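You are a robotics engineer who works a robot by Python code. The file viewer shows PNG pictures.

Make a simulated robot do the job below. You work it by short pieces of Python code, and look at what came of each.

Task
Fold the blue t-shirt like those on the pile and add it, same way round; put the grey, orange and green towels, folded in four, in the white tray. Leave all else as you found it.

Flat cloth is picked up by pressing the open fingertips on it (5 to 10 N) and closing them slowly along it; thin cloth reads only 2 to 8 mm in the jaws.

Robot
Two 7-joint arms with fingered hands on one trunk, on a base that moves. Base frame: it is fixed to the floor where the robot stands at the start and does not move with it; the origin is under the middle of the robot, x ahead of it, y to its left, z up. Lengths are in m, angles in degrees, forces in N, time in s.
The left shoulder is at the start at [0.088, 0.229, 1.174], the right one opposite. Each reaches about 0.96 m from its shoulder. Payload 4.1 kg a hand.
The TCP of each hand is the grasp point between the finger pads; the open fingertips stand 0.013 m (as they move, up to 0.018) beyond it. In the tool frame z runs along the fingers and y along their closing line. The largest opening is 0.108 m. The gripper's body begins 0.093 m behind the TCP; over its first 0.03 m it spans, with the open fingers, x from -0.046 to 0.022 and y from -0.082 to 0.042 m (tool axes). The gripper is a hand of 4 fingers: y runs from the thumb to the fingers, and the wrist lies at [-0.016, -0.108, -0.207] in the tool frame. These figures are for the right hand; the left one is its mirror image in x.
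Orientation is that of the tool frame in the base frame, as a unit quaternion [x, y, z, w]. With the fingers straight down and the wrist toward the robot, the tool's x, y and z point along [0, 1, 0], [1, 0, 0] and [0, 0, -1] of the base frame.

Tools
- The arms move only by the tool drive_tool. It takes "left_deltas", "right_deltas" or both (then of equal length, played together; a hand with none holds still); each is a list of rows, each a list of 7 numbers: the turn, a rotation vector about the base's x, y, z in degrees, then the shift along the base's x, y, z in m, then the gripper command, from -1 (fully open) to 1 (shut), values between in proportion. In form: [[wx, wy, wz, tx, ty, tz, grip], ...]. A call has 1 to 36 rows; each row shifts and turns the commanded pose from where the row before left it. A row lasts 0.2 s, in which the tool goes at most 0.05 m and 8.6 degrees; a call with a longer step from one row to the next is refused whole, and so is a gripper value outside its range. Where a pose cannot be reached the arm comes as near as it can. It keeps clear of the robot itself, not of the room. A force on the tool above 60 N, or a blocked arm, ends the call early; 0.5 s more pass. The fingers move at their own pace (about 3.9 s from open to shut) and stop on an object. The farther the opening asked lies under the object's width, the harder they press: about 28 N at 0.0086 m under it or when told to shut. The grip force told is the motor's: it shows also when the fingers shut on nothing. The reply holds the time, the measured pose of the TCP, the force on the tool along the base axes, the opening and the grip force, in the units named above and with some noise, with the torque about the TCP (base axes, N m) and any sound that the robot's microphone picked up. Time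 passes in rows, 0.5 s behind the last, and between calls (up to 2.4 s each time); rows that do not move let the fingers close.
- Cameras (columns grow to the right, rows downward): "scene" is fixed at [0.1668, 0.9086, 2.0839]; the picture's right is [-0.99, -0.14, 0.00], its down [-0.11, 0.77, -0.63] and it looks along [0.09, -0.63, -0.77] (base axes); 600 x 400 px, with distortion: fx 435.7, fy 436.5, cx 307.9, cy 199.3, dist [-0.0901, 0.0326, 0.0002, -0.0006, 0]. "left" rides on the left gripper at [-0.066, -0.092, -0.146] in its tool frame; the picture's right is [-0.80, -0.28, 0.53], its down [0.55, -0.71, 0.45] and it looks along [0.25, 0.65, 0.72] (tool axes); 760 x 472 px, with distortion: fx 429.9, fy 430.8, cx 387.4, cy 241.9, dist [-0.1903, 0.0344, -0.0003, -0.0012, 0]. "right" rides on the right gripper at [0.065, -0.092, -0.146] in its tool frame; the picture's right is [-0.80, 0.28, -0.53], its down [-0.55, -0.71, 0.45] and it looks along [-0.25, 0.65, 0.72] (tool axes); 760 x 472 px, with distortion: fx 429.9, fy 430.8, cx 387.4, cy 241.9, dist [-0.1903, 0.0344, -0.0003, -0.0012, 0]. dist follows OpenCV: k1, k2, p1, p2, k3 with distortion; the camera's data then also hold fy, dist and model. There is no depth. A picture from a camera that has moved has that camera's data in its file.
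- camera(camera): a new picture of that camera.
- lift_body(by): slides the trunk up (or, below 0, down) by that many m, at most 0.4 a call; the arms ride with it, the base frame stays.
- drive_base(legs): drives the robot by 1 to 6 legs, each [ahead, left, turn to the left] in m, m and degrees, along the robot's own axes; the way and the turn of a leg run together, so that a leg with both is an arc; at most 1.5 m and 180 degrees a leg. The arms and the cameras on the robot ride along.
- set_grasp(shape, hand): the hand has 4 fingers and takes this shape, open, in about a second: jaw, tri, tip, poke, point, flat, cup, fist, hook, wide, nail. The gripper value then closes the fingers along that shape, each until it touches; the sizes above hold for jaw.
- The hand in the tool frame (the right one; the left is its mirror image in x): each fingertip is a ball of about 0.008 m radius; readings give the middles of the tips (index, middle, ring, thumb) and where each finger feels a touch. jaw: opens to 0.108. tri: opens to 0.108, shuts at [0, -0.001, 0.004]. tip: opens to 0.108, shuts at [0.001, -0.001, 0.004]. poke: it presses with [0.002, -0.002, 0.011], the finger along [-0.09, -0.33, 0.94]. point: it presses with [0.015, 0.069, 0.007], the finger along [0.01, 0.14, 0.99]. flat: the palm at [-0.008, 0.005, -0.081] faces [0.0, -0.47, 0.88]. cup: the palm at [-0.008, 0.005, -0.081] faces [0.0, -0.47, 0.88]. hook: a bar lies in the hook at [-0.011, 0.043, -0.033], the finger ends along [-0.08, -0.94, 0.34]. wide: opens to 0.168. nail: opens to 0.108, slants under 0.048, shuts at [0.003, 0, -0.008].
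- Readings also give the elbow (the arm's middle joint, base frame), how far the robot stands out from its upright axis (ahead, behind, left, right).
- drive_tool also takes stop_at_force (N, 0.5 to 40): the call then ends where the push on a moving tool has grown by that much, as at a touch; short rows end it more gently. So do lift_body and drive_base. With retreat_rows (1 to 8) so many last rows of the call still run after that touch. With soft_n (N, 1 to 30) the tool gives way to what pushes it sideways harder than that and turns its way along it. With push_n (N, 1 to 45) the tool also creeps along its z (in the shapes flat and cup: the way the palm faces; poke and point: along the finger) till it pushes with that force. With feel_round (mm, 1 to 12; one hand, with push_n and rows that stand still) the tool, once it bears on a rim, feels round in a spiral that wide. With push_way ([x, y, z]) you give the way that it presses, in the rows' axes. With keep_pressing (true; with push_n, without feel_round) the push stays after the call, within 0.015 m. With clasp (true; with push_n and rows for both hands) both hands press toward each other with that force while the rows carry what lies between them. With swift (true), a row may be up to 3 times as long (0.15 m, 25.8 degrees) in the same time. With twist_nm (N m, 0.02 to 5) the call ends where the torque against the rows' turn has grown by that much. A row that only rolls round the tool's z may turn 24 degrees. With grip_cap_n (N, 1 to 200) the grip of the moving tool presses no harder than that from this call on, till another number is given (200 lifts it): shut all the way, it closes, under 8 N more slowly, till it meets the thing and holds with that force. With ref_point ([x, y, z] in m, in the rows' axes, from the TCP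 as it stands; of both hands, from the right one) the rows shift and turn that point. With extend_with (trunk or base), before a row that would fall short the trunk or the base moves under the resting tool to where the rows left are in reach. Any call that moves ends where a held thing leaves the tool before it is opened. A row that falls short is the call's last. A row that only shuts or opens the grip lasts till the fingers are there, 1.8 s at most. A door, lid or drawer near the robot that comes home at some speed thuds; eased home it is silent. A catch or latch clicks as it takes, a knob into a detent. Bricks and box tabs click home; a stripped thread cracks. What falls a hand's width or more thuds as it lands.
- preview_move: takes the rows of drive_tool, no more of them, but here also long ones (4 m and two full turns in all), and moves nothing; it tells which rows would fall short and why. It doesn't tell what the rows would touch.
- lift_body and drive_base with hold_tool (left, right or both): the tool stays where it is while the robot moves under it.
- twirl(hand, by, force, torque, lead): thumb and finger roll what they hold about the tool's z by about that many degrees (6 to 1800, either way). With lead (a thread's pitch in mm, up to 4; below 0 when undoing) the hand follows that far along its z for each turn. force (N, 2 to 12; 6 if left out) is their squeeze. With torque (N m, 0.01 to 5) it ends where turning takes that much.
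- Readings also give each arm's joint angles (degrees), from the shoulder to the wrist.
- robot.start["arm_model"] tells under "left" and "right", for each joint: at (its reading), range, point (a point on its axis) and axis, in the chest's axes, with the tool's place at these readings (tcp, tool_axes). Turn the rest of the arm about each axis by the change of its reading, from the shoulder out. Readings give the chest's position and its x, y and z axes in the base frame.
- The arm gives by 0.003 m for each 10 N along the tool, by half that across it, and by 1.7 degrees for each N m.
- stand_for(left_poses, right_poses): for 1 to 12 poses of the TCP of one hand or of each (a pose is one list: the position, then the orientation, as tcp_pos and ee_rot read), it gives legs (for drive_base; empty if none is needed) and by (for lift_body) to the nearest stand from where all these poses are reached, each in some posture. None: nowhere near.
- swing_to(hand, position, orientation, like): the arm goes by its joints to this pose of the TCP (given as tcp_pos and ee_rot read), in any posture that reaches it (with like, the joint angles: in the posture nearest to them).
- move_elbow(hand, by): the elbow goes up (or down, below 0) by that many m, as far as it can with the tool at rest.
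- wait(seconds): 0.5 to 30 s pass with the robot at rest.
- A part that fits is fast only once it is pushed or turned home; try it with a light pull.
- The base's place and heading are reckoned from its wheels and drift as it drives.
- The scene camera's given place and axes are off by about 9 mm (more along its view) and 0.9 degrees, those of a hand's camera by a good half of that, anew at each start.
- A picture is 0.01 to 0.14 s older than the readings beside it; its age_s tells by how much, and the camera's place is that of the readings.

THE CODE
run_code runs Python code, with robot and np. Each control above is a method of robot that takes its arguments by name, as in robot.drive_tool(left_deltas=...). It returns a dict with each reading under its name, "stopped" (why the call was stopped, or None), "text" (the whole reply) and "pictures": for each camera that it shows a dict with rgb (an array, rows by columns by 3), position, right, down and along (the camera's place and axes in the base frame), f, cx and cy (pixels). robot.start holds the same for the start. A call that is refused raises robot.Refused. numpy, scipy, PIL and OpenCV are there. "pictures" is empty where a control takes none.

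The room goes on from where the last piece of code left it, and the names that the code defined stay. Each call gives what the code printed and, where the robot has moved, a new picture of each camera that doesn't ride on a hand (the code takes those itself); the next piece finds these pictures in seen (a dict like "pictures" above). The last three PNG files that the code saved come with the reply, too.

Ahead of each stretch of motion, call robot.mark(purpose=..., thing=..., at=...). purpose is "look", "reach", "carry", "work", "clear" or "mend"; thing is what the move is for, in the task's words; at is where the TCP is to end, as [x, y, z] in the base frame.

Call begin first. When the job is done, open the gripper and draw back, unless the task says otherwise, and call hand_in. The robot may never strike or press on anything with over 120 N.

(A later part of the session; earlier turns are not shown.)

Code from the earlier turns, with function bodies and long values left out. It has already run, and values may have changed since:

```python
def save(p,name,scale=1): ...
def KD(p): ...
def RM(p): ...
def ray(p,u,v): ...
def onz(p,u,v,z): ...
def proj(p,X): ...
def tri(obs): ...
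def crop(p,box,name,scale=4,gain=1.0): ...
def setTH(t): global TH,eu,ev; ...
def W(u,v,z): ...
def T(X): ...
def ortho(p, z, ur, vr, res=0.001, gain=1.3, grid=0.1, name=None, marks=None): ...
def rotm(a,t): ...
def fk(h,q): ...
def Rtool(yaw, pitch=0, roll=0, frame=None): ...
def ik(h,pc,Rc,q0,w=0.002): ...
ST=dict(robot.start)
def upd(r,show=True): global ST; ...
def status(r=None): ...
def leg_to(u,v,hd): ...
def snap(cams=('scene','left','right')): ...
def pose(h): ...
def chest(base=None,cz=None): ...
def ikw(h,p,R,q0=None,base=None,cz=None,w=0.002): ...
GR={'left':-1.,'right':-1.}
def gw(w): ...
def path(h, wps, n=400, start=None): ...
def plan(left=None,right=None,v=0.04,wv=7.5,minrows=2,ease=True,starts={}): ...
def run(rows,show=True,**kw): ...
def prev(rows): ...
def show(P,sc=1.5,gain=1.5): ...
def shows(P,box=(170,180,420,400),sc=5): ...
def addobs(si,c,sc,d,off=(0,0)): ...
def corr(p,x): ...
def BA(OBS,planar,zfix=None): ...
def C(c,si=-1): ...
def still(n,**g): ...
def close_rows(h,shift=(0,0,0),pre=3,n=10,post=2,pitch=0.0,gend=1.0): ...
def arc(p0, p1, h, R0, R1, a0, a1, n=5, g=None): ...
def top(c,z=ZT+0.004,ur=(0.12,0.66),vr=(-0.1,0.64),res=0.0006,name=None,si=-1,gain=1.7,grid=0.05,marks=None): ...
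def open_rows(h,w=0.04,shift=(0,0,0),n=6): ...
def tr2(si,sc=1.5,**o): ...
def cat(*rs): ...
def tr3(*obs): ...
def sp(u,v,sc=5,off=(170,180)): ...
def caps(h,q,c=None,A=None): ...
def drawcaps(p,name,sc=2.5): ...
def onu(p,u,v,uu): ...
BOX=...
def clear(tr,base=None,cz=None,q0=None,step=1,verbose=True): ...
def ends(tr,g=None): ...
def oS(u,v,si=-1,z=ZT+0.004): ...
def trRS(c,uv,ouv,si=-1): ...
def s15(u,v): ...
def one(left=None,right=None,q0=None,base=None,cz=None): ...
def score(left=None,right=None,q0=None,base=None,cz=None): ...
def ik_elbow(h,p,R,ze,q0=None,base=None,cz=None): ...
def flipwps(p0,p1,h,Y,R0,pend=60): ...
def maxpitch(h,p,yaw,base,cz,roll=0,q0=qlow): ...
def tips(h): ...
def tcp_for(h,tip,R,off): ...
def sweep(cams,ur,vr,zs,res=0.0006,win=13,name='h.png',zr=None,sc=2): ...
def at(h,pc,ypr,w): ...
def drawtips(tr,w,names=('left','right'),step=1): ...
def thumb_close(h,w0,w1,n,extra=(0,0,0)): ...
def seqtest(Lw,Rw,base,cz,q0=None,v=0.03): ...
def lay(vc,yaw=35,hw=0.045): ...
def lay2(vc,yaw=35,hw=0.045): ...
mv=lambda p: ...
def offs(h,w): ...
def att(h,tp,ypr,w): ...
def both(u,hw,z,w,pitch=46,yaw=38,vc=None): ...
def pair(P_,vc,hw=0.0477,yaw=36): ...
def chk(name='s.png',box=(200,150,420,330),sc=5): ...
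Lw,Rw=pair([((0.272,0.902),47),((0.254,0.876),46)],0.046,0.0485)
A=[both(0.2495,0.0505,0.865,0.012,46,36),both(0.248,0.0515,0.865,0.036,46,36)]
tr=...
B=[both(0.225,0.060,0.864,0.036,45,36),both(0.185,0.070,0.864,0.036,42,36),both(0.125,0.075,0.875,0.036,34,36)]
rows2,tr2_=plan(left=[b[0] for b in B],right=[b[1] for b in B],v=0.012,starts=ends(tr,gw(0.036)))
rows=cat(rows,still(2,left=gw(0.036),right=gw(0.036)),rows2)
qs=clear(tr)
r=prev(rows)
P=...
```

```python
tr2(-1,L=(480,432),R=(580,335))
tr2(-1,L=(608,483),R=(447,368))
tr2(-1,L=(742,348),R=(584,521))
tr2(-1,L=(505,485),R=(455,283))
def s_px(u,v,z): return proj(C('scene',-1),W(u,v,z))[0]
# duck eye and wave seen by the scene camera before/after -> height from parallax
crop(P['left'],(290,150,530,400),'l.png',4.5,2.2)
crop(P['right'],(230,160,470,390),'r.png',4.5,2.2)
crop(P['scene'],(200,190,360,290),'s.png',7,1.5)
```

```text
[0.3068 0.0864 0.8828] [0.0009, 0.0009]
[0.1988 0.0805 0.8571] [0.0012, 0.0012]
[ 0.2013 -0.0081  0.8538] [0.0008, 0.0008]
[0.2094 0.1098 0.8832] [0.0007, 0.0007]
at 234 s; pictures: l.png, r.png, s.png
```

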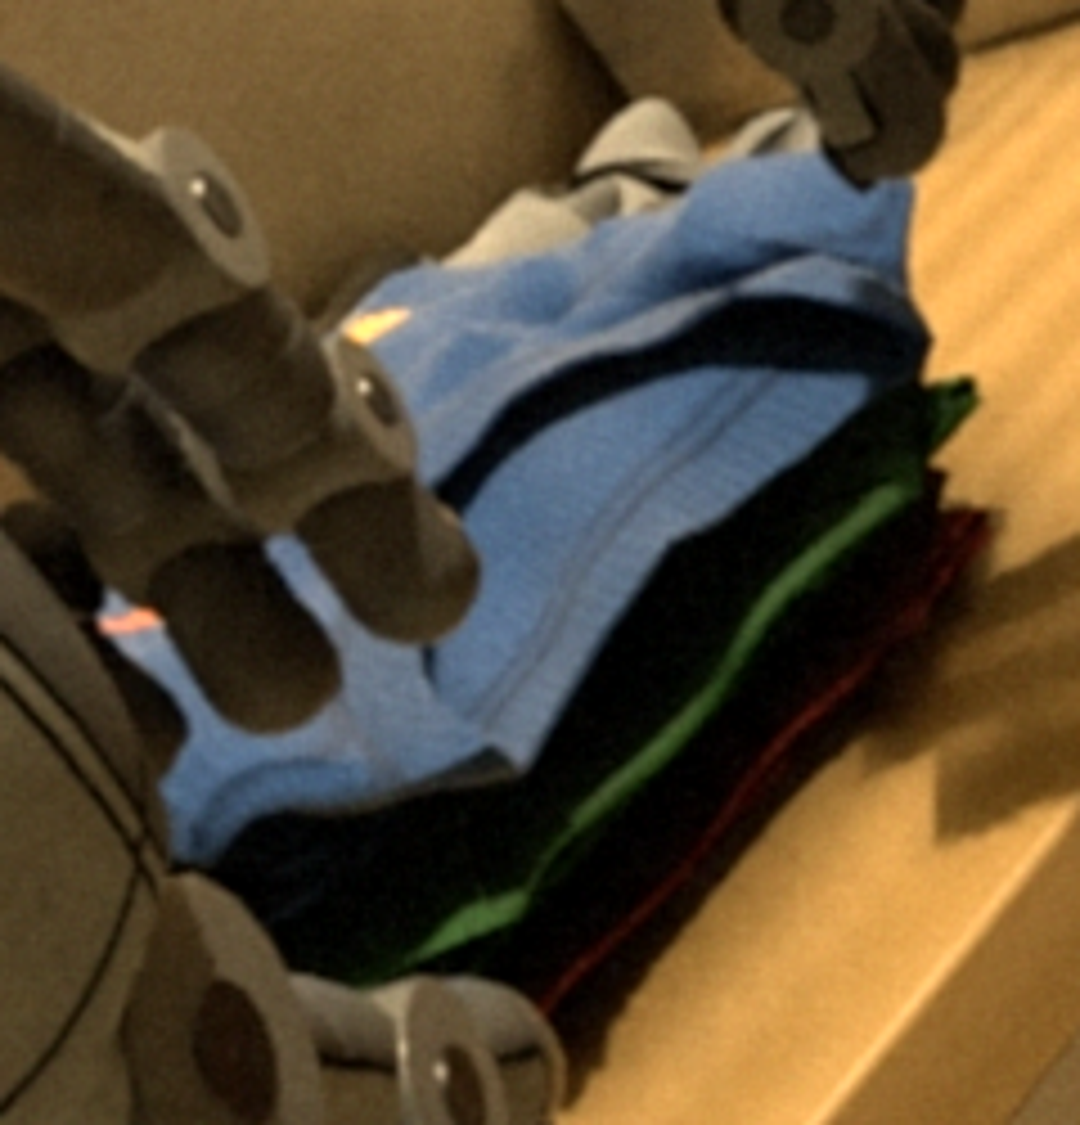

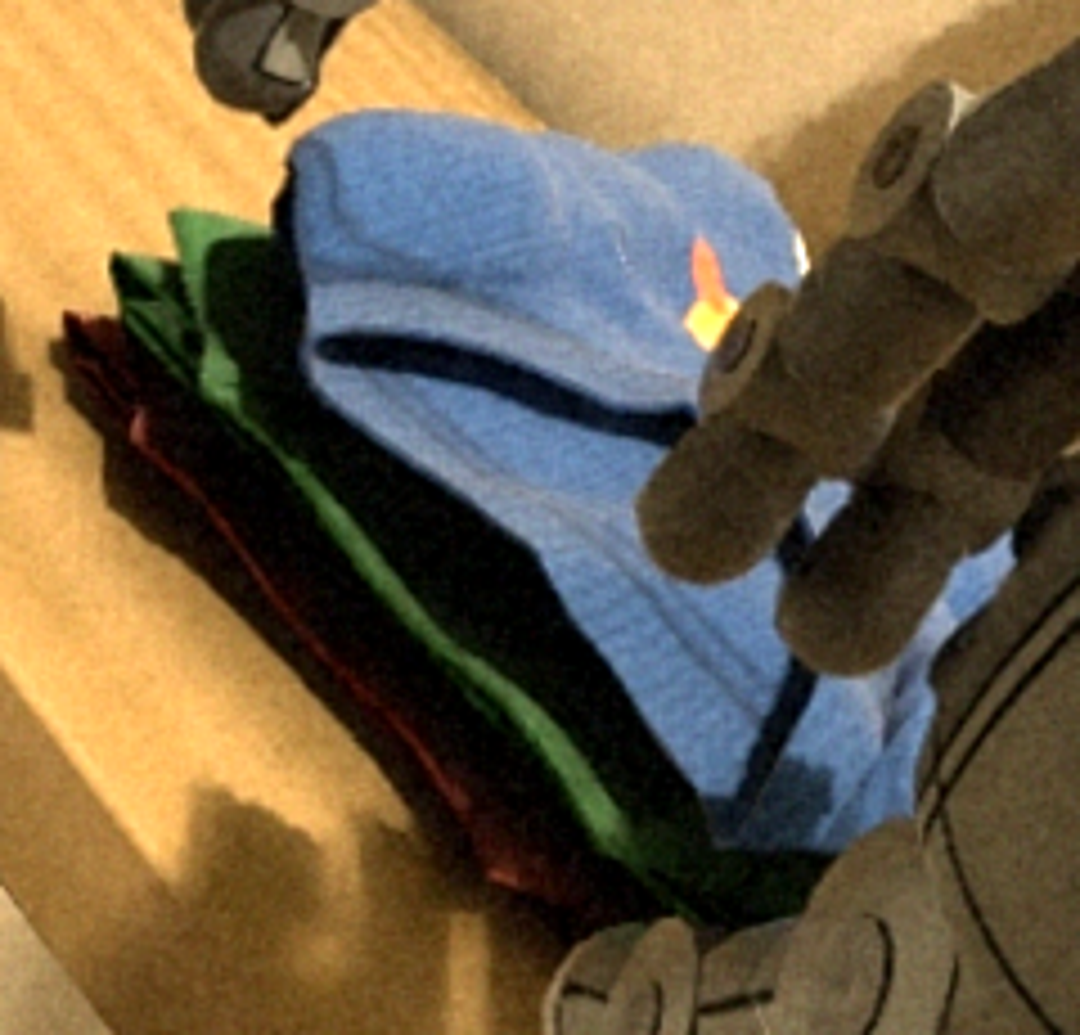

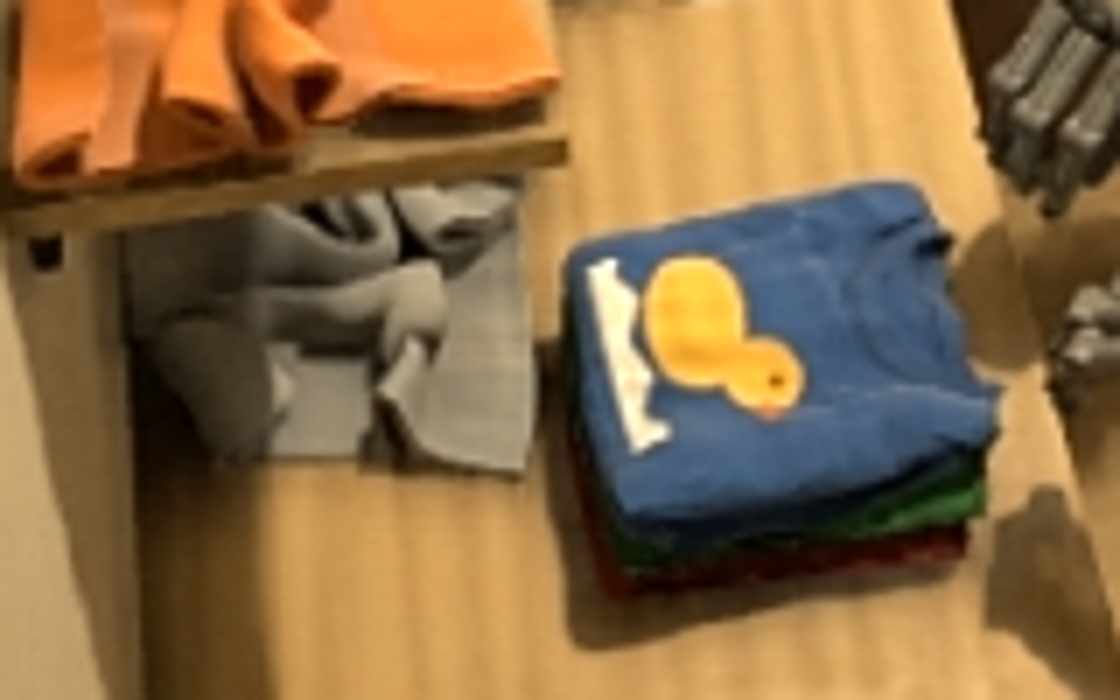

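```python
robot.mark(purpose='work',thing='blue t-shirt',at=list(W(0.25,0.09,0.80)))
r=robot.set_grasp(shape='flat',hand='left');upd(r);GR['left']=-1
print(ST['left_fingertips'],tips('left'))
P=snap();show(P);shows(P,(280,190,440,310),7)
```

```text
t=234.9 stopped=None
 L uvz=[0.1408 0.1084 0.8914] w=0.1037 gf=0.0 F=[-1.5 -0.3 -2.7] q=[  26   47  -30  129 -151   49 -149] elb=[-0.15  0.54  0.92]
 R uvz=[ 0.1402 -0.0163  0.8911] w=0.0333 gf=0.0 F=[0.9 0.7 0.5] q=[  27   47  -31  129 -152   49 -149] elb=[-0.15 -0.45  0.92]
 base uv=[-0.405  0.046] hd=17.5 chest z=1.145
[[-0.0118, 0.1016, -0.023], [0.0121, 0.1069, -0.013], [0.0335, 0.1007, -0.0202], [-0.0139, 0.0513, -0.0282]] [array([0.1914, 0.0564, 0.9671]), array([0.2135, 0.0698, 0.9618]), array([0.2187, 0.0925, 0.9645]), array([0.1541, 0.0811, 0.9433])]
snap 65
at 235 s; pictures: scene, l.png, r.png, s.png
```

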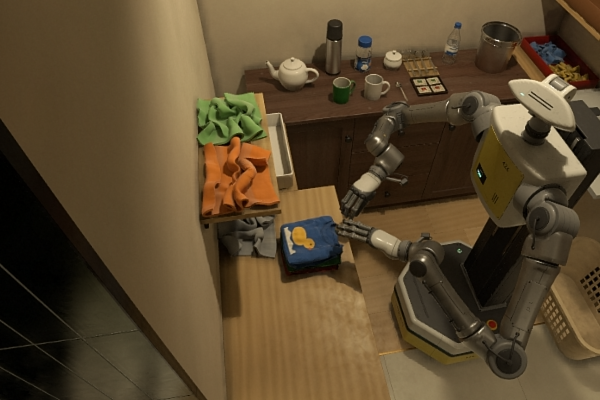

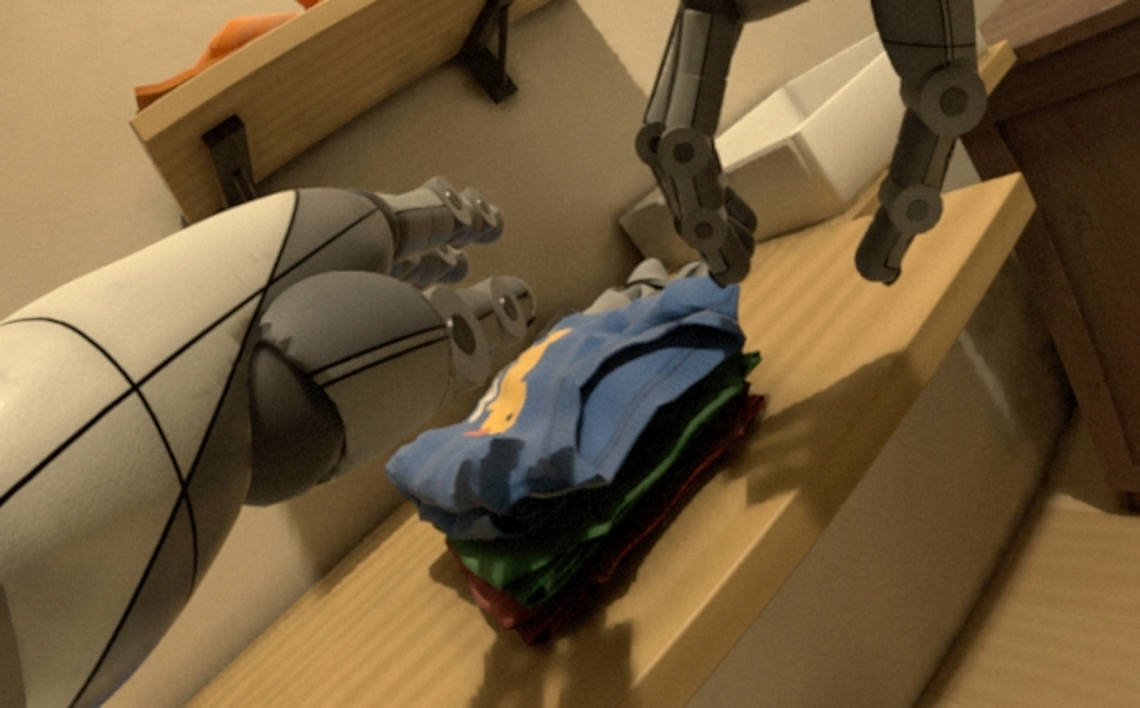

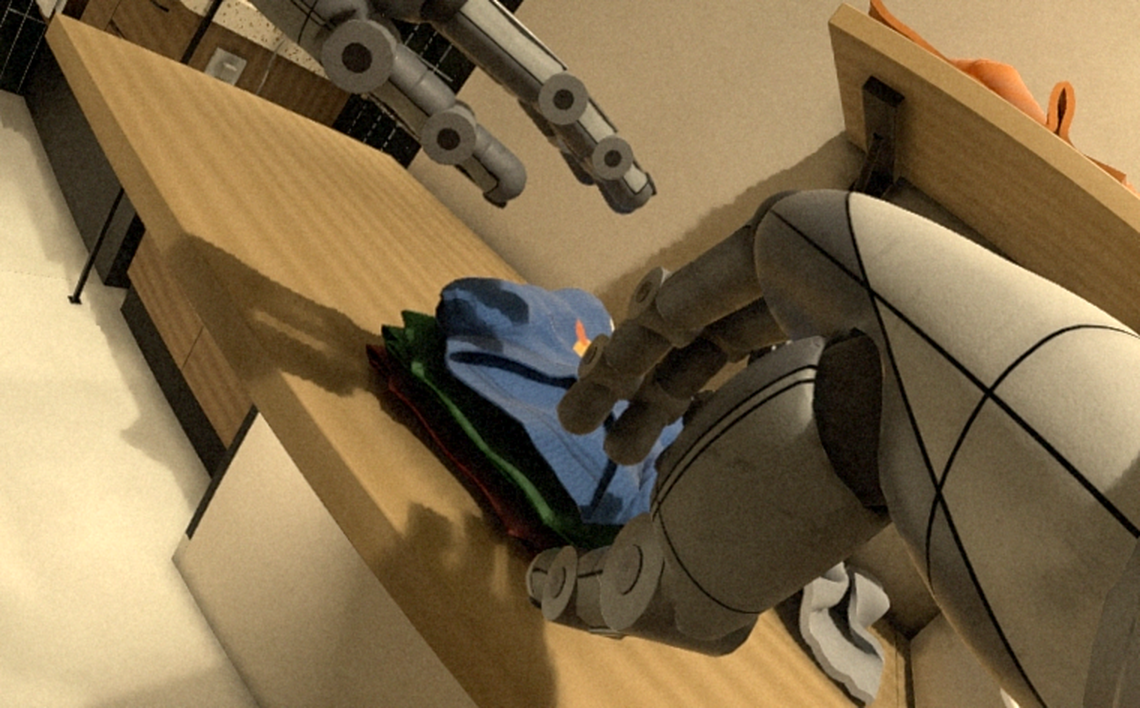

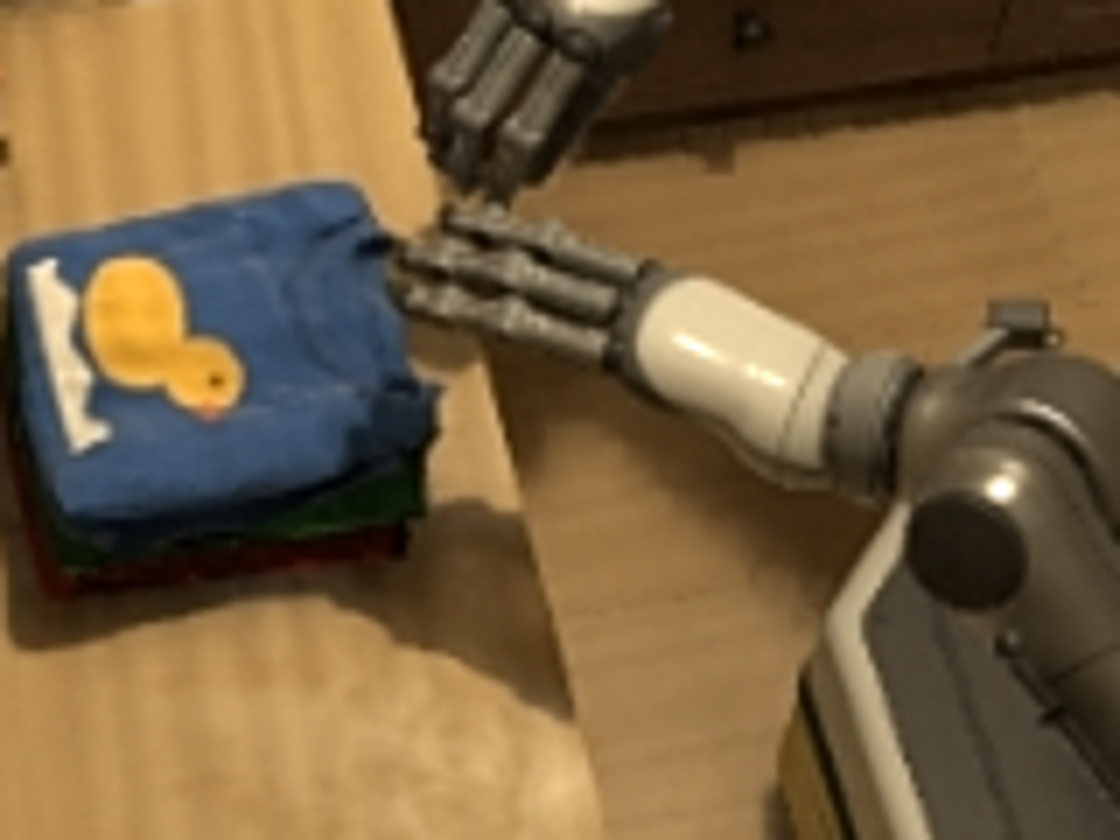

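```python
FL=np.array(ST['left_fingertips'])
y=(-10,15,0);R=Rtool(*y)
p=np.array([0.318,0.100,0.897])-T(R@FL[3]);print(p,[ (p+T(R@f)).round(3).tolist() for f in FL])
cr=T(pose('right')[0])
rows,tr=plan(left=[((0.20,0.125,0.888),Rtool(-22,24,0),-1),(p+[-0.012,0,0.018],R,-1),(p,R,-1)],right=[((0.12,-0.06,0.90),Rtool(34,28,0),None),((0.11,-0.09,0.905),Rtool(32,24,0),None),(None,None,None)],v=0.025)
clear(tr);r=prev(rows)
```

```text
[0.2788 0.121  0.8565] [[0.368, 0.093, 0.905], [0.379, 0.116, 0.897], [0.375, 0.138, 0.902], [0.318, 0.1, 0.897]]
n 9 short {} {('left', 'pile'): (np.float64(0.054), 'palm', 8)} {'left': array([  43.,   32.,  -31.,  103., -158.,   76., -142.]), 'right': array([  27.,   58.,  -26.,  133., -139.,   57., -146.])}
8 rows; every row is in reach
left fingertips at the last pose, as now bent (base frame): [[0.322, 0.2, 0.904], [0.328, 0.225, 0.897], [0.316, 0.245, 0.902], [0.274, 0.191, 0.897]]
right fingertips at the last pose, as now bent (base frame): [[0.142, -0.027, 0.911], [0.156, -0.04, 0.912], [0.169, -0.053, 0.916], [0.118, -0.072, 0.891]]
at 235 s; pictures: scene
```

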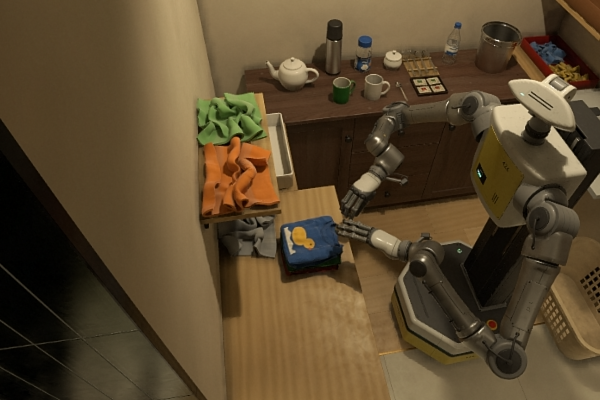

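```python
rows,tr=plan(left=[((0.20,0.125,0.888),Rtool(-22,24,0),-1),(p+[-0.012,0,0.018],R,-1),(p+[0,0,0.002],R,-1),(p+[0,0,-0.022],R,-1)],v=0.025)
clear(tr)
run(rows,show=False)
r=run(still(7,left=-1),push_n=9,push_way=[0,0,-1])
print(tips('left'))
P=snap();show(P)
```

```text
n 10 short {} {('left', 'pile'): (np.float64(0.032), 'palm', 9), 'arms': (np.float64(0.049), 'cam', 'fing', 9)} {'left': array([  41.,   31.,  -32.,  102., -160.,   73., -141.])}
t=239.3 stopped=None
 L uvz=[0.2787 0.1208 0.8143] w=0.0000 gf=0.1 F=[-2.  -0.3  2.9] q=[  42   33  -36  102 -161   70 -137] elb=[-0.06  0.44  0.93]
 R uvz=[ 0.14   -0.0166  0.8911] w=0.0333 gf=0.0 F=[ 0.5 -0.1  0.4] q=[  27   47  -31  129 -152   49 -149] elb=[-0.15 -0.45  0.92]
 base uv=[-0.405  0.046] hd=17.5 chest z=1.145
[array([0.3687, 0.093 , 0.8682]), array([0.384 , 0.1134, 0.8653]), array([0.3774, 0.1386, 0.8673]), array([0.3198, 0.0985, 0.8606])]
snap 66
at 239 s; pictures: scene, l.png, r.png
```

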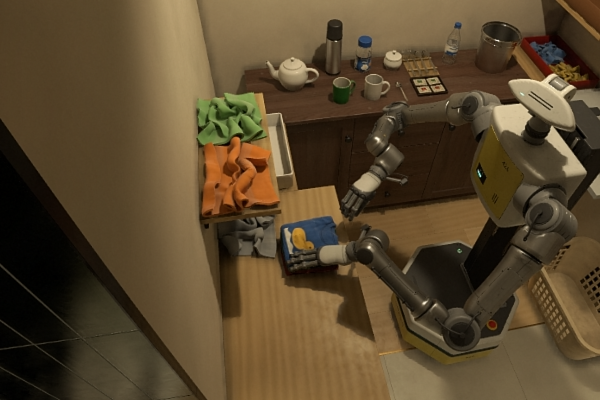

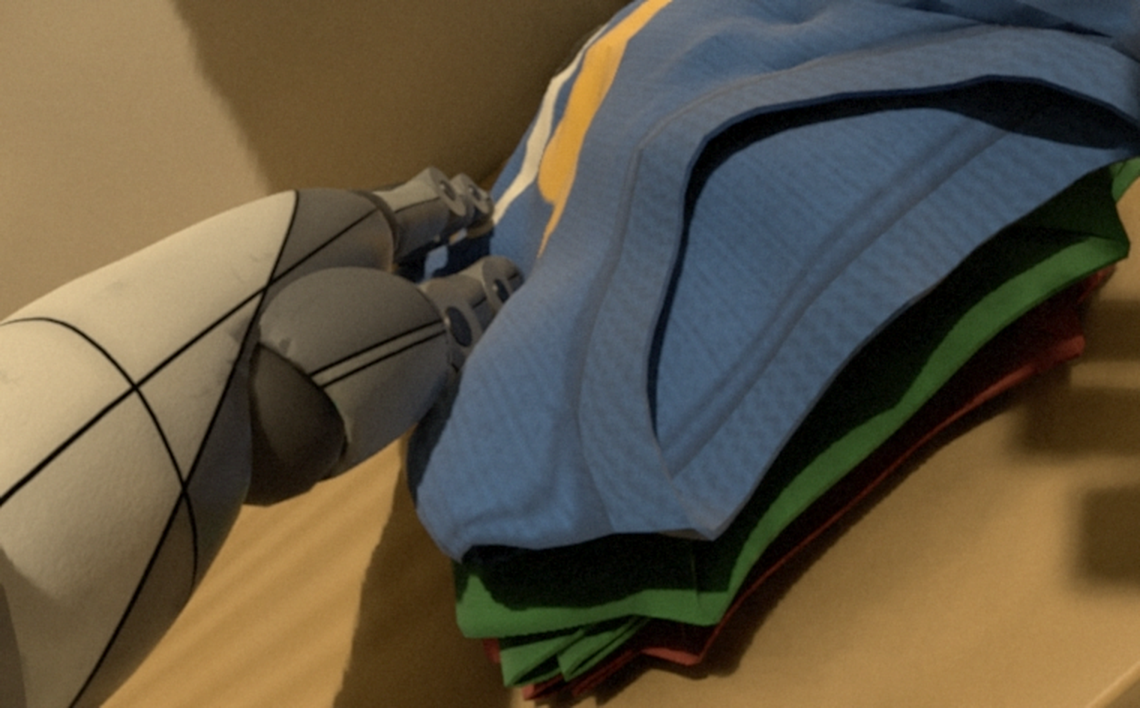

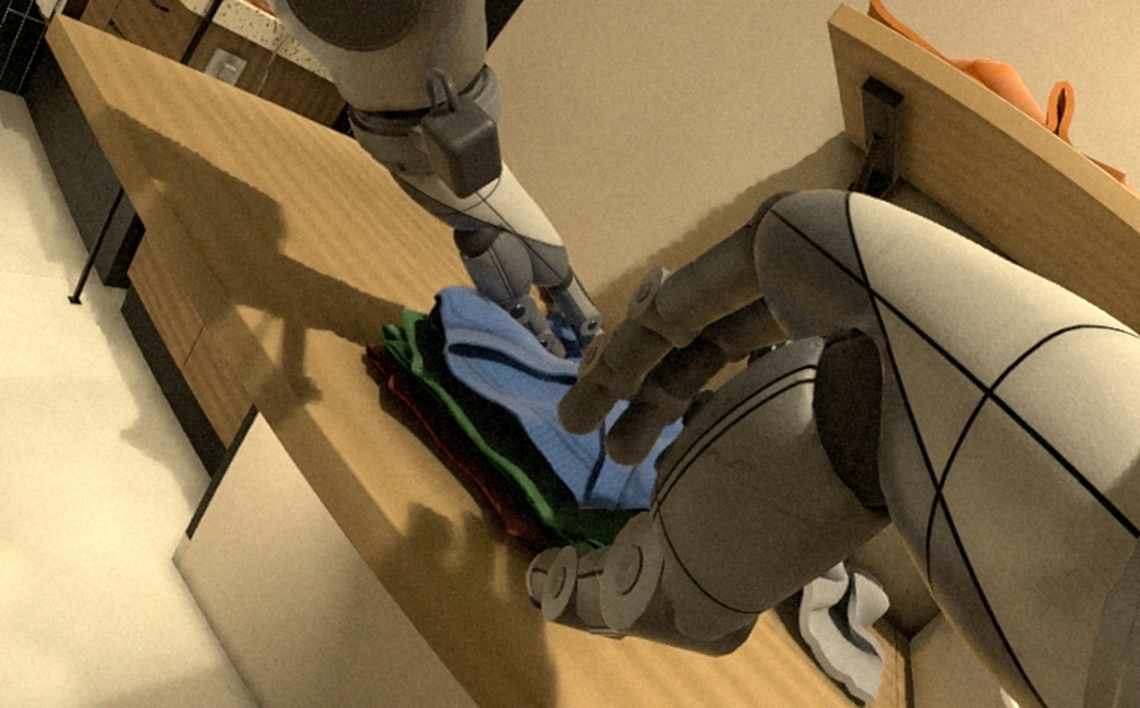

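```python
def q(si,x,y,c='left'): return (c,si,(x+.5)/1.5-.5,(y+.5)/1.5-.5)
print('rim front-left');tr3(q(61,1097,283),q(62,1043,186),q(64,800,131))
print('rim wall-left');tr3(q(60,932,188),q(64,620,220))
print('rim wall-right');tr3(q(60,1027,82),q(61,945,168),q(64,785,85))
print('bottom front-left');tr3(q(61,1135,372),q(62,1103,287),q(64,843,208))
print('grey near-right corner');tr3(q(60,1125,208),q(61,1015,420),q(62,977,349))
crop(C('scene',65),(180,20,420,220),'s.png',5,1.3)
crop(C('left',60),(540,0,760,300),'l.png',4,1.5)
crop(C('left',61),(540,40,760,400),'l2.png',3.2,1.3)
```

```text
rim front-left
[ 0.314  -0.2376  0.8868] [0.002, 0.0022, 0.002]
rim wall-left
[ 0.5934 -0.2361  0.8888] [0.0004, 0.0004]
rim wall-right
[ 0.5853 -0.573   0.8916] [0.0027, 0.004, 0.0024]
bottom front-left
[ 0.3102 -0.233   0.8202] [0.0004, 0.0005, 0.0006]
grey near-right corner
[ 0.377  -0.1852  0.8247] [0.0005, 0.0006, 0.001]
at 239 s; pictures: s.png, l.png, l2.png
```

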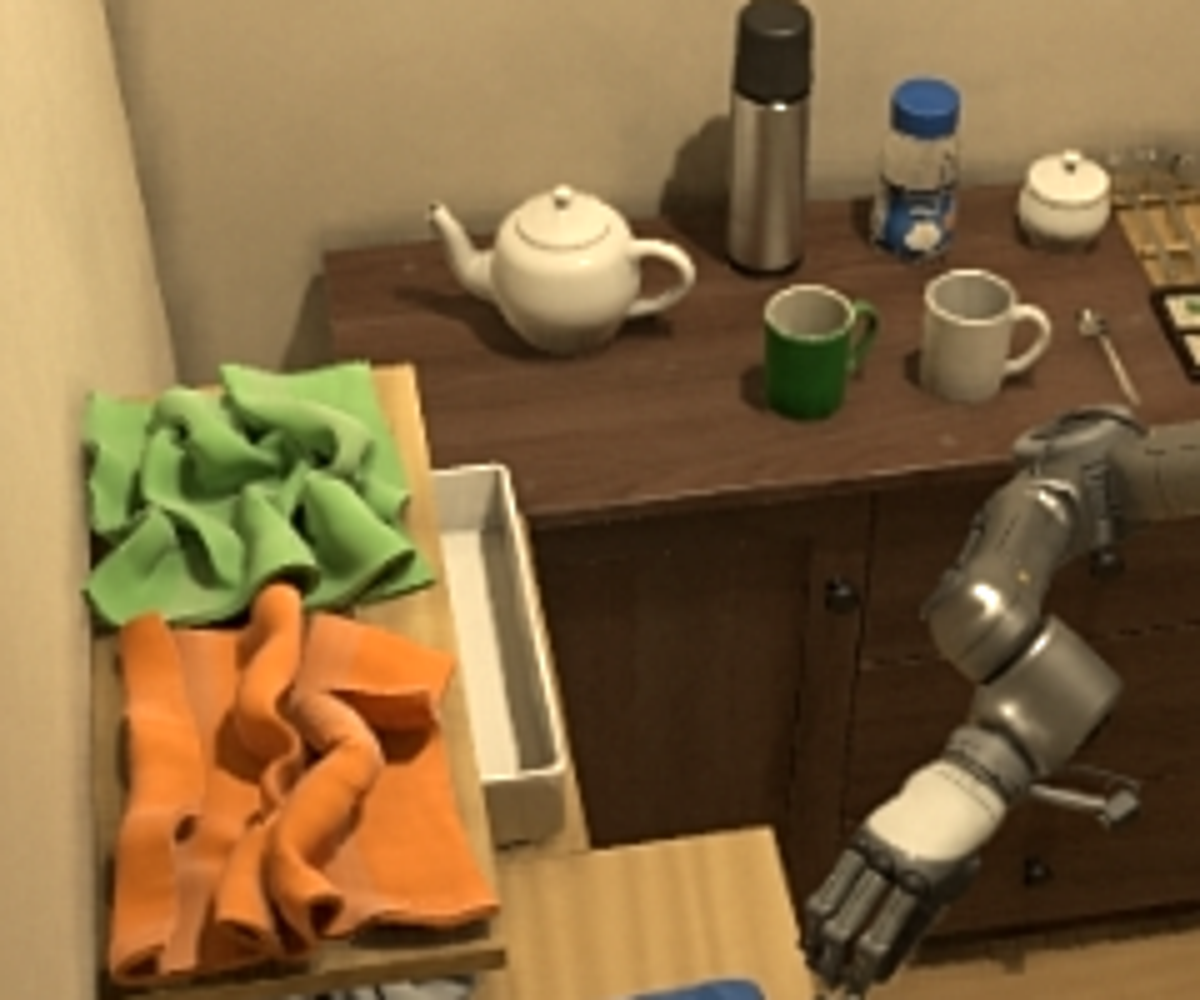

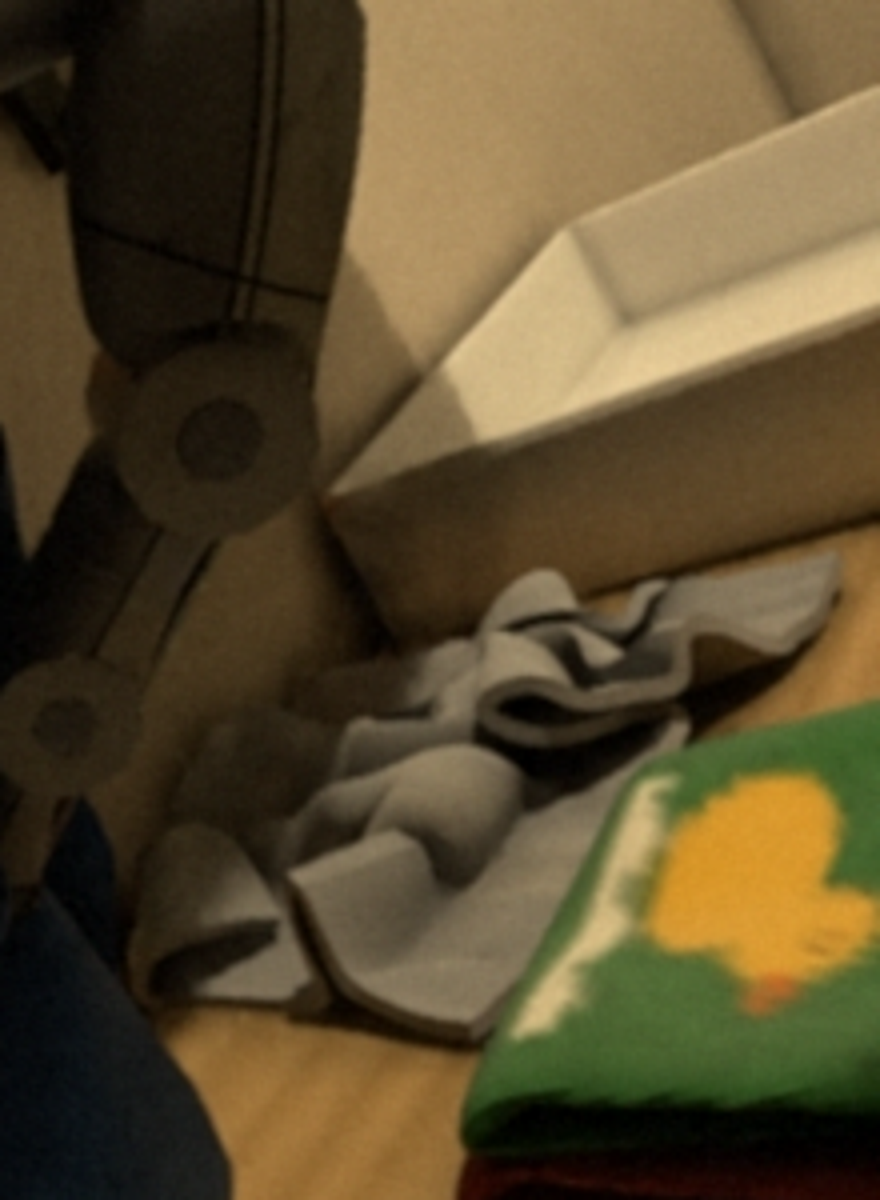

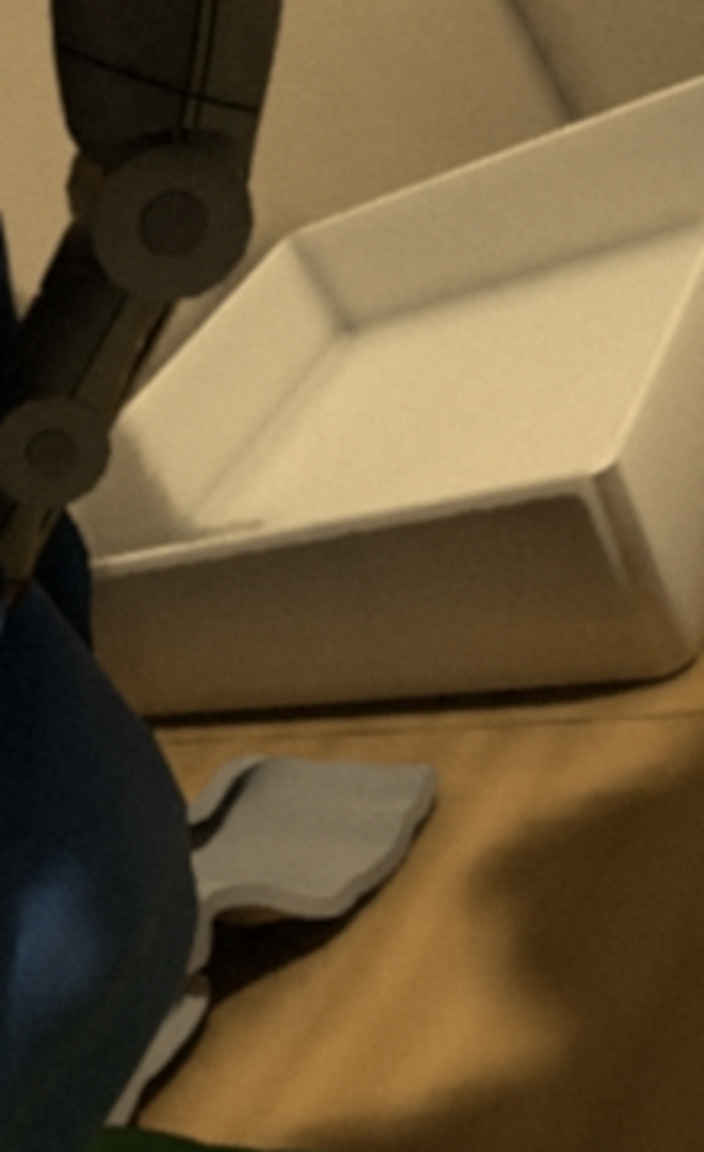

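```python
BOX['pile']=([0.197,-0.033,0.8],[0.397,0.14,0.885])
BOX['trayL']=([0.31,-0.243,0.81],[0.595,-0.233,0.889]);BOX['trayF']=([0.31,-0.575,0.81],[0.32,-0.233,0.889]);BOX['trayR']=([0.31,-0.578,0.81],[0.595,-0.568,0.889])
print('brk1 foot');tr3(q(63,299,185),q(64,243,170)) if 0 else None
print('brk2 foot');tr3(q(62,648,158),q(63,603,130),q(64,507,95))
print('brk1 top front');tr3(q(62,300,127),q(63,266,92),q(64,220,125))
print('brk1 foot');tr3(q(56,498,158),q(57,519,137),q(58,544,142))
# sideboard
Sx=C('scene',65)
def sq(x,y): return ('scene',65,180+x/5-.4,20+y/5-.4)
for z in (0.75,0.8,0.85,0.9): print(z,[T(onz(Sx,*sq(*p_)[2:],z)).round(2).tolist() for p_ in[(540,520),(1000,460),(805,410),(965,395),(565,345)]])
for bu in(-0.405,-0.33,-0.28):
    print(bu);one(left=((0.437,0.045,0.83),(-72,0,0)),right=((0.402,-0.168,0.83),(15,0,0)),base=(bu,0.046,0),q0={'left':[50,35,-40,90,-115,80,-160],'right':[50,35,-40,90,-125,80,-140]})
```

```text
brk1 foot
brk2 foot
[ 0.6037 -0.2221  1.0704] [0.0009, 0.0004, 0.0013]
brk1 top front
[0.4309 0.0698 1.1372] [0.0004, 0.0006, 0.0003]
brk1 foot
[0.5815 0.0834 1.0632] [0.0017, 0.0007, 0.0022]
0.75 [[0.28, -0.67, 0.75], [-0.16, -0.68, 0.75], [0.01, -0.79, 0.75], [-0.15, -0.78, 0.75], [0.22, -0.93, 0.75]]
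0.8 [[0.29, -0.62, 0.8], [-0.13, -0.63, 0.8], [0.02, -0.73, 0.8], [-0.13, -0.72, 0.8], [0.23, -0.86, 0.8]]
0.85 [[0.29, -0.56, 0.85], [-0.11, -0.57, 0.85], [0.04, -0.67, 0.85], [-0.11, -0.66, 0.85], [0.24, -0.79, 0.85]]
0.9 [[0.3, -0.51, 0.9], [-0.09, -0.51, 0.9], [0.06, -0.61, 0.9], [-0.08, -0.6, 0.9], [0.25, -0.73, 0.9]]
-0.405
n 1 short {'left': (np.float64(0.044), np.float64(30.7), 0)} {('left', 'pile'): (np.float64(-0.01), 'palm', 0), ('right', 'trayL'): (np.float64(0.023), 'palm', 0), ('right', 'trayF'): (np.float64(0.056), 'palm', 0)} {'left': array([  95.,   27., -119.,   59.,  -90.,    7., -171.]), 'right': array([  64.,   43.,  -55.,   56., -111.,   51., -171.])}
-0.33
n 1 short {'left': (np.float64(0.031), np.float64(23.9), 0)} {('left', 'pile'): (np.float64(-0.009), 'palm', 0), ('right', 'trayL'): (np.float64(0.023), 'palm', 0), ('right', 'trayF'): (np.float64(0.056), 'palm', 0)} {'left': array([  97.,   32., -118.,   71.,  -90.,    9., -171.]), 'right': array([  51.,   46.,  -39.,   78., -126.,   63., -163.])}
-0.28
n 1 short {'left': (np.float64(0.025), np.float64(19.4), 0)} {('left', 'shelf'): (np.float64(0.057), 'wrist', 0), ('left', 'pile'): (np.float64(-0.007), 'palm', 0), ('right', 'shelf'): (np.float64(0.054), 'wrist', 0), ('right', 'trayL'): (np.float64(0.023), 'palm', 0), ('right', 'trayF'): (np.float64(0.056), 'palm', 0)} {'left': array([  98.,   34., -118.,   78.,  -90.,   10., -171.]), 'right': array([  46.,   50.,  -37.,   90., -128.,   66., -156.])}
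at 239 s; pictures: none, as the robot has not moved
```

```python
BOX['brk1']=([0.43,0.058,1.12],[0.62,0.095,1.14]);BOX['brk1b']=([0.53,0.058,1.06],[0.62,0.095,1.14])
BOX['brk2']=([0.43,-0.245,1.12],[0.62,-0.205,1.14]);BOX['brk2b']=([0.53,-0.245,1.06],[0.62,-0.205,1.14])
BOX['side']=([-1.2,-1.2,0],[0.45,-0.60,0.83]);BOX['mugs']=([-0.25,-0.85,0.8],[0.08,-0.68,0.93])
QL=[50,35,-40,90,-115,80,-160];QR=[50,35,-40,90,-125,80,-140]
for b in[(-0.30,0.30,0),(-0.27,0.36,0),(-0.24,0.37,0),(-0.27,0.38,-12)]:
  for yw in(-55,-68):
    print(b,yw,end=' ');one(left=((0.44,0.043,0.83),(yw,0,0)),right=((0.1,-0.05+b[1]-0.2,0.95),(20,10,0)),base=b,q0={'left':QL,'right':QR})
```

```text
(-0.3, 0.3, 0) -55 n 1 short {'left': (np.float64(0.023), np.float64(11.6), 0), 'right': (np.float64(0.008), np.float64(2.8), 0)} {('left', 'pile'): (np.float64(0.006), 'palm', 0)} {'left': array([  89.,    2.,  -92.,   36.,  -90.,   32., -171.]), 'right': array([   9.,   72.,    5.,  143., -114.,   73., -146.])}
(-0.3, 0.3, 0) -68 n 1 short {'left': (np.float64(0.034), np.float64(19.3), 0), 'right': (np.float64(0.008), np.float64(2.8), 0)} {('left', 'pile'): (np.float64(-0.001), 'palm', 0)} {'left': array([  91.,    5.,  -99.,   44.,  -90.,   25., -171.]), 'right': array([   9.,   72.,    5.,  143., -114.,   73., -146.])}
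(-0.27, 0.36, 0) -55 n 1 short {'left': (np.float64(0.024), np.float64(10.7), 0), 'right': (np.float64(0.017), np.float64(6.2), 0)} {('left', 'pile'): (np.float64(0.007), 'palm', 0)} {'left': array([  90.,   -6.,  -90.,   30.,  -90.,   33., -171.]), 'right': array([  -2.,   86.,    7.,  143., -108.,   57., -144.])}
(-0.27, 0.36, 0) -68 n 1 short {'left': (np.float64(0.035), np.float64(18.1), 0), 'right': (np.float64(0.017), np.float64(6.2), 0)} {('left', 'pile'): (np.float64(0.001), 'palm', 0)} {'left': array([  92.,   -2.,  -96.,   39.,  -90.,   27., -171.]), 'right': array([  -2.,   86.,    7.,  143., -108.,   57., -144.])}
(-0.24, 0.37, 0) -55 n 1 short {'left': (np.float64(0.017), np.float64(7.9), 0), 'right': (np.float64(0.02), np.float64(7.6), 0)} {('left', 'pile'): (np.float64(0.012), 'palm', 0)} {'left': array([  90.,   -7.,  -89.,   31.,  -90.,   35., -171.]), 'right': array([ -65.,  108.,   59.,  143., -111.,   35., -132.])}
(-0.24, 0.37, 0) -68 n 1 short {'left': (np.float64(0.029), np.float64(15.4), 0), 'right': (np.float64(0.02), np.float64(7.6), 0)} {('left', 'pile'): (np.float64(0.003), 'palm', 0)} {'left': array([  92.,   -3.,  -95.,   41.,  -90.,   29., -171.]), 'right': array([ -65.,  108.,   59.,  143., -111.,   35., -132.])}
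(-0.27, 0.38, -12) -55 n 1 short {'left': (np.float64(0.011), np.float64(5.5), 0), 'right': (np.float64(0.004), np.float64(1.5), 0)} {('left', 'pile'): (np.float64(0.017), 'palm', 0)} {'left': array([  86.,    7.,  -88.,   36.,  -90.,   37., -171.]), 'right': array([  25.,   53.,   -6.,  143., -119.,   88., -151.])}
(-0.27, 0.38, -12) -68 n 1 short {'left': (np.float64(0.023), np.float64(13.2), 0), 'right': (np.float64(0.004), np.float64(1.5), 0)} {('left', 'pile'): (np.float64(0.005), 'palm', 0)} {'left': array([  88.,   11.,  -94.,   45.,  -90.,   30., -171.]), 'right': array([  25.,   53.,   -6.,  143., -119.,   88., -151.])}
at 239 s; pictures: none, as the robot has not moved
```

```python
status()
for yw,pt in[(-15,0),(-25,0),(-25,4),(-33,0)]:
    print(yw,pt,end=' ');one(left=((0.47,0.03,0.835),(yw,pt,0)),right=((0.16,-0.12,0.97),(25,15,0)),q0={'left':QL,'right':QR})
# flipped wrist posture
def flip(q): q=np.array(q,float);q[4]+=180;q[5]*=-1;q[6]+=180;return q
one(left=((0.44,0.043,0.83),(-68,0,0)),right=((0.16,-0.12,0.97),(25,15,0)),q0={'left':flip(QL),'right':QR})
for k in (60,61,65):
    p_=C('left',k)
top('scene',z=0.83,ur=(0.36,0.62),vr=(-0.14,0.14),res=0.0003,gain=2.0,si=65)
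```

```text
t=239.3 stopped=None
 L uvz=[0.2787 0.1208 0.8143] w=0.0000 gf=0.1 F=[-2.  -0.3  2.9] q=[  42   33  -36  102 -161   70 -137] elb=[-0.06  0.44  0.93]
 R uvz=[ 0.14   -0.0166  0.8911] w=0.0333 gf=0.0 F=[ 0.5 -0.1  0.4] q=[  27   47  -31  129 -152   49 -149] elb=[-0.15 -0.45  0.92]
 base uv=[-0.405  0.046] hd=17.5 chest z=1.145
-15 0 n 1 short {'left': (np.float64(0.008), np.float64(2.7), 0)} {('left', 'shelf'): (np.float64(0.049), 'wrist', 0), ('left', 'pile'): (np.float64(0.039), 'palm', 0), ('left', 'brk1'): (np.float64(0.055), 'wrist', 0)} {'left': array([  83.,   10.,  -82.,   14.,  -90.,   41., -171.]), 'right': array([  42.,   59.,  -24.,  124., -126.,   72., -146.])}
-25 0 n 1 short {'left': (np.float64(0.017), np.float64(6.8), 0)} {('left', 'shelf'): (np.float64(0.052), 'wrist', 0), ('left', 'pile'): (np.float64(0.033), 'palm', 0)} {'left': array([  83.,   16.,  -86.,   26.,  -90.,   37., -171.]), 'right': array([  42.,   59.,  -24.,  124., -126.,   72., -146.])}
-25 4 n 1 short {'left': (np.float64(0.012), np.float64(5.1), 0)} {('left', 'pile'): (np.float64(0.032), 'palm', 0)} {'left': array([  82.,   17.,  -86.,   28.,  -90.,   33., -171.]), 'right': array([  42.,   59.,  -24.,  124., -126.,   72., -146.])}
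-33 0 n 1 short {'left': (np.float64(0.024), np.float64(11.0), 0)} {('left', 'shelf'): (np.float64(0.055), 'wrist', 0), ('left', 'pile'): (np.float64(0.027), 'palm', 0)} {'left': array([  83.,   19.,  -89.,   33.,  -90.,   34., -171.]), 'right': array([  42.,   59.,  -24.,  124., -126.,   72., -146.])}
n 1 short {'left': (np.float64(0.011), np.float64(3.4), 0)} {('left', 'shelf'): (np.float64(0.029), 'wrist', 0), ('left', 'pile'): (np.float64(0.018), 'palm', 0), ('left', 'brk1'): (np.float64(0.038), 'wrist', 0), ('left', 'towels'): (np.float64(0.05), 'wrist', 0)} {'left': array([ 80.,   8., -50.,  21.,  91., -58., -51.]), 'right': array([  42.,   59.,  -24.,  124., -126.,   72., -146.])}
at 239 s; pictures: top_scene.png
```

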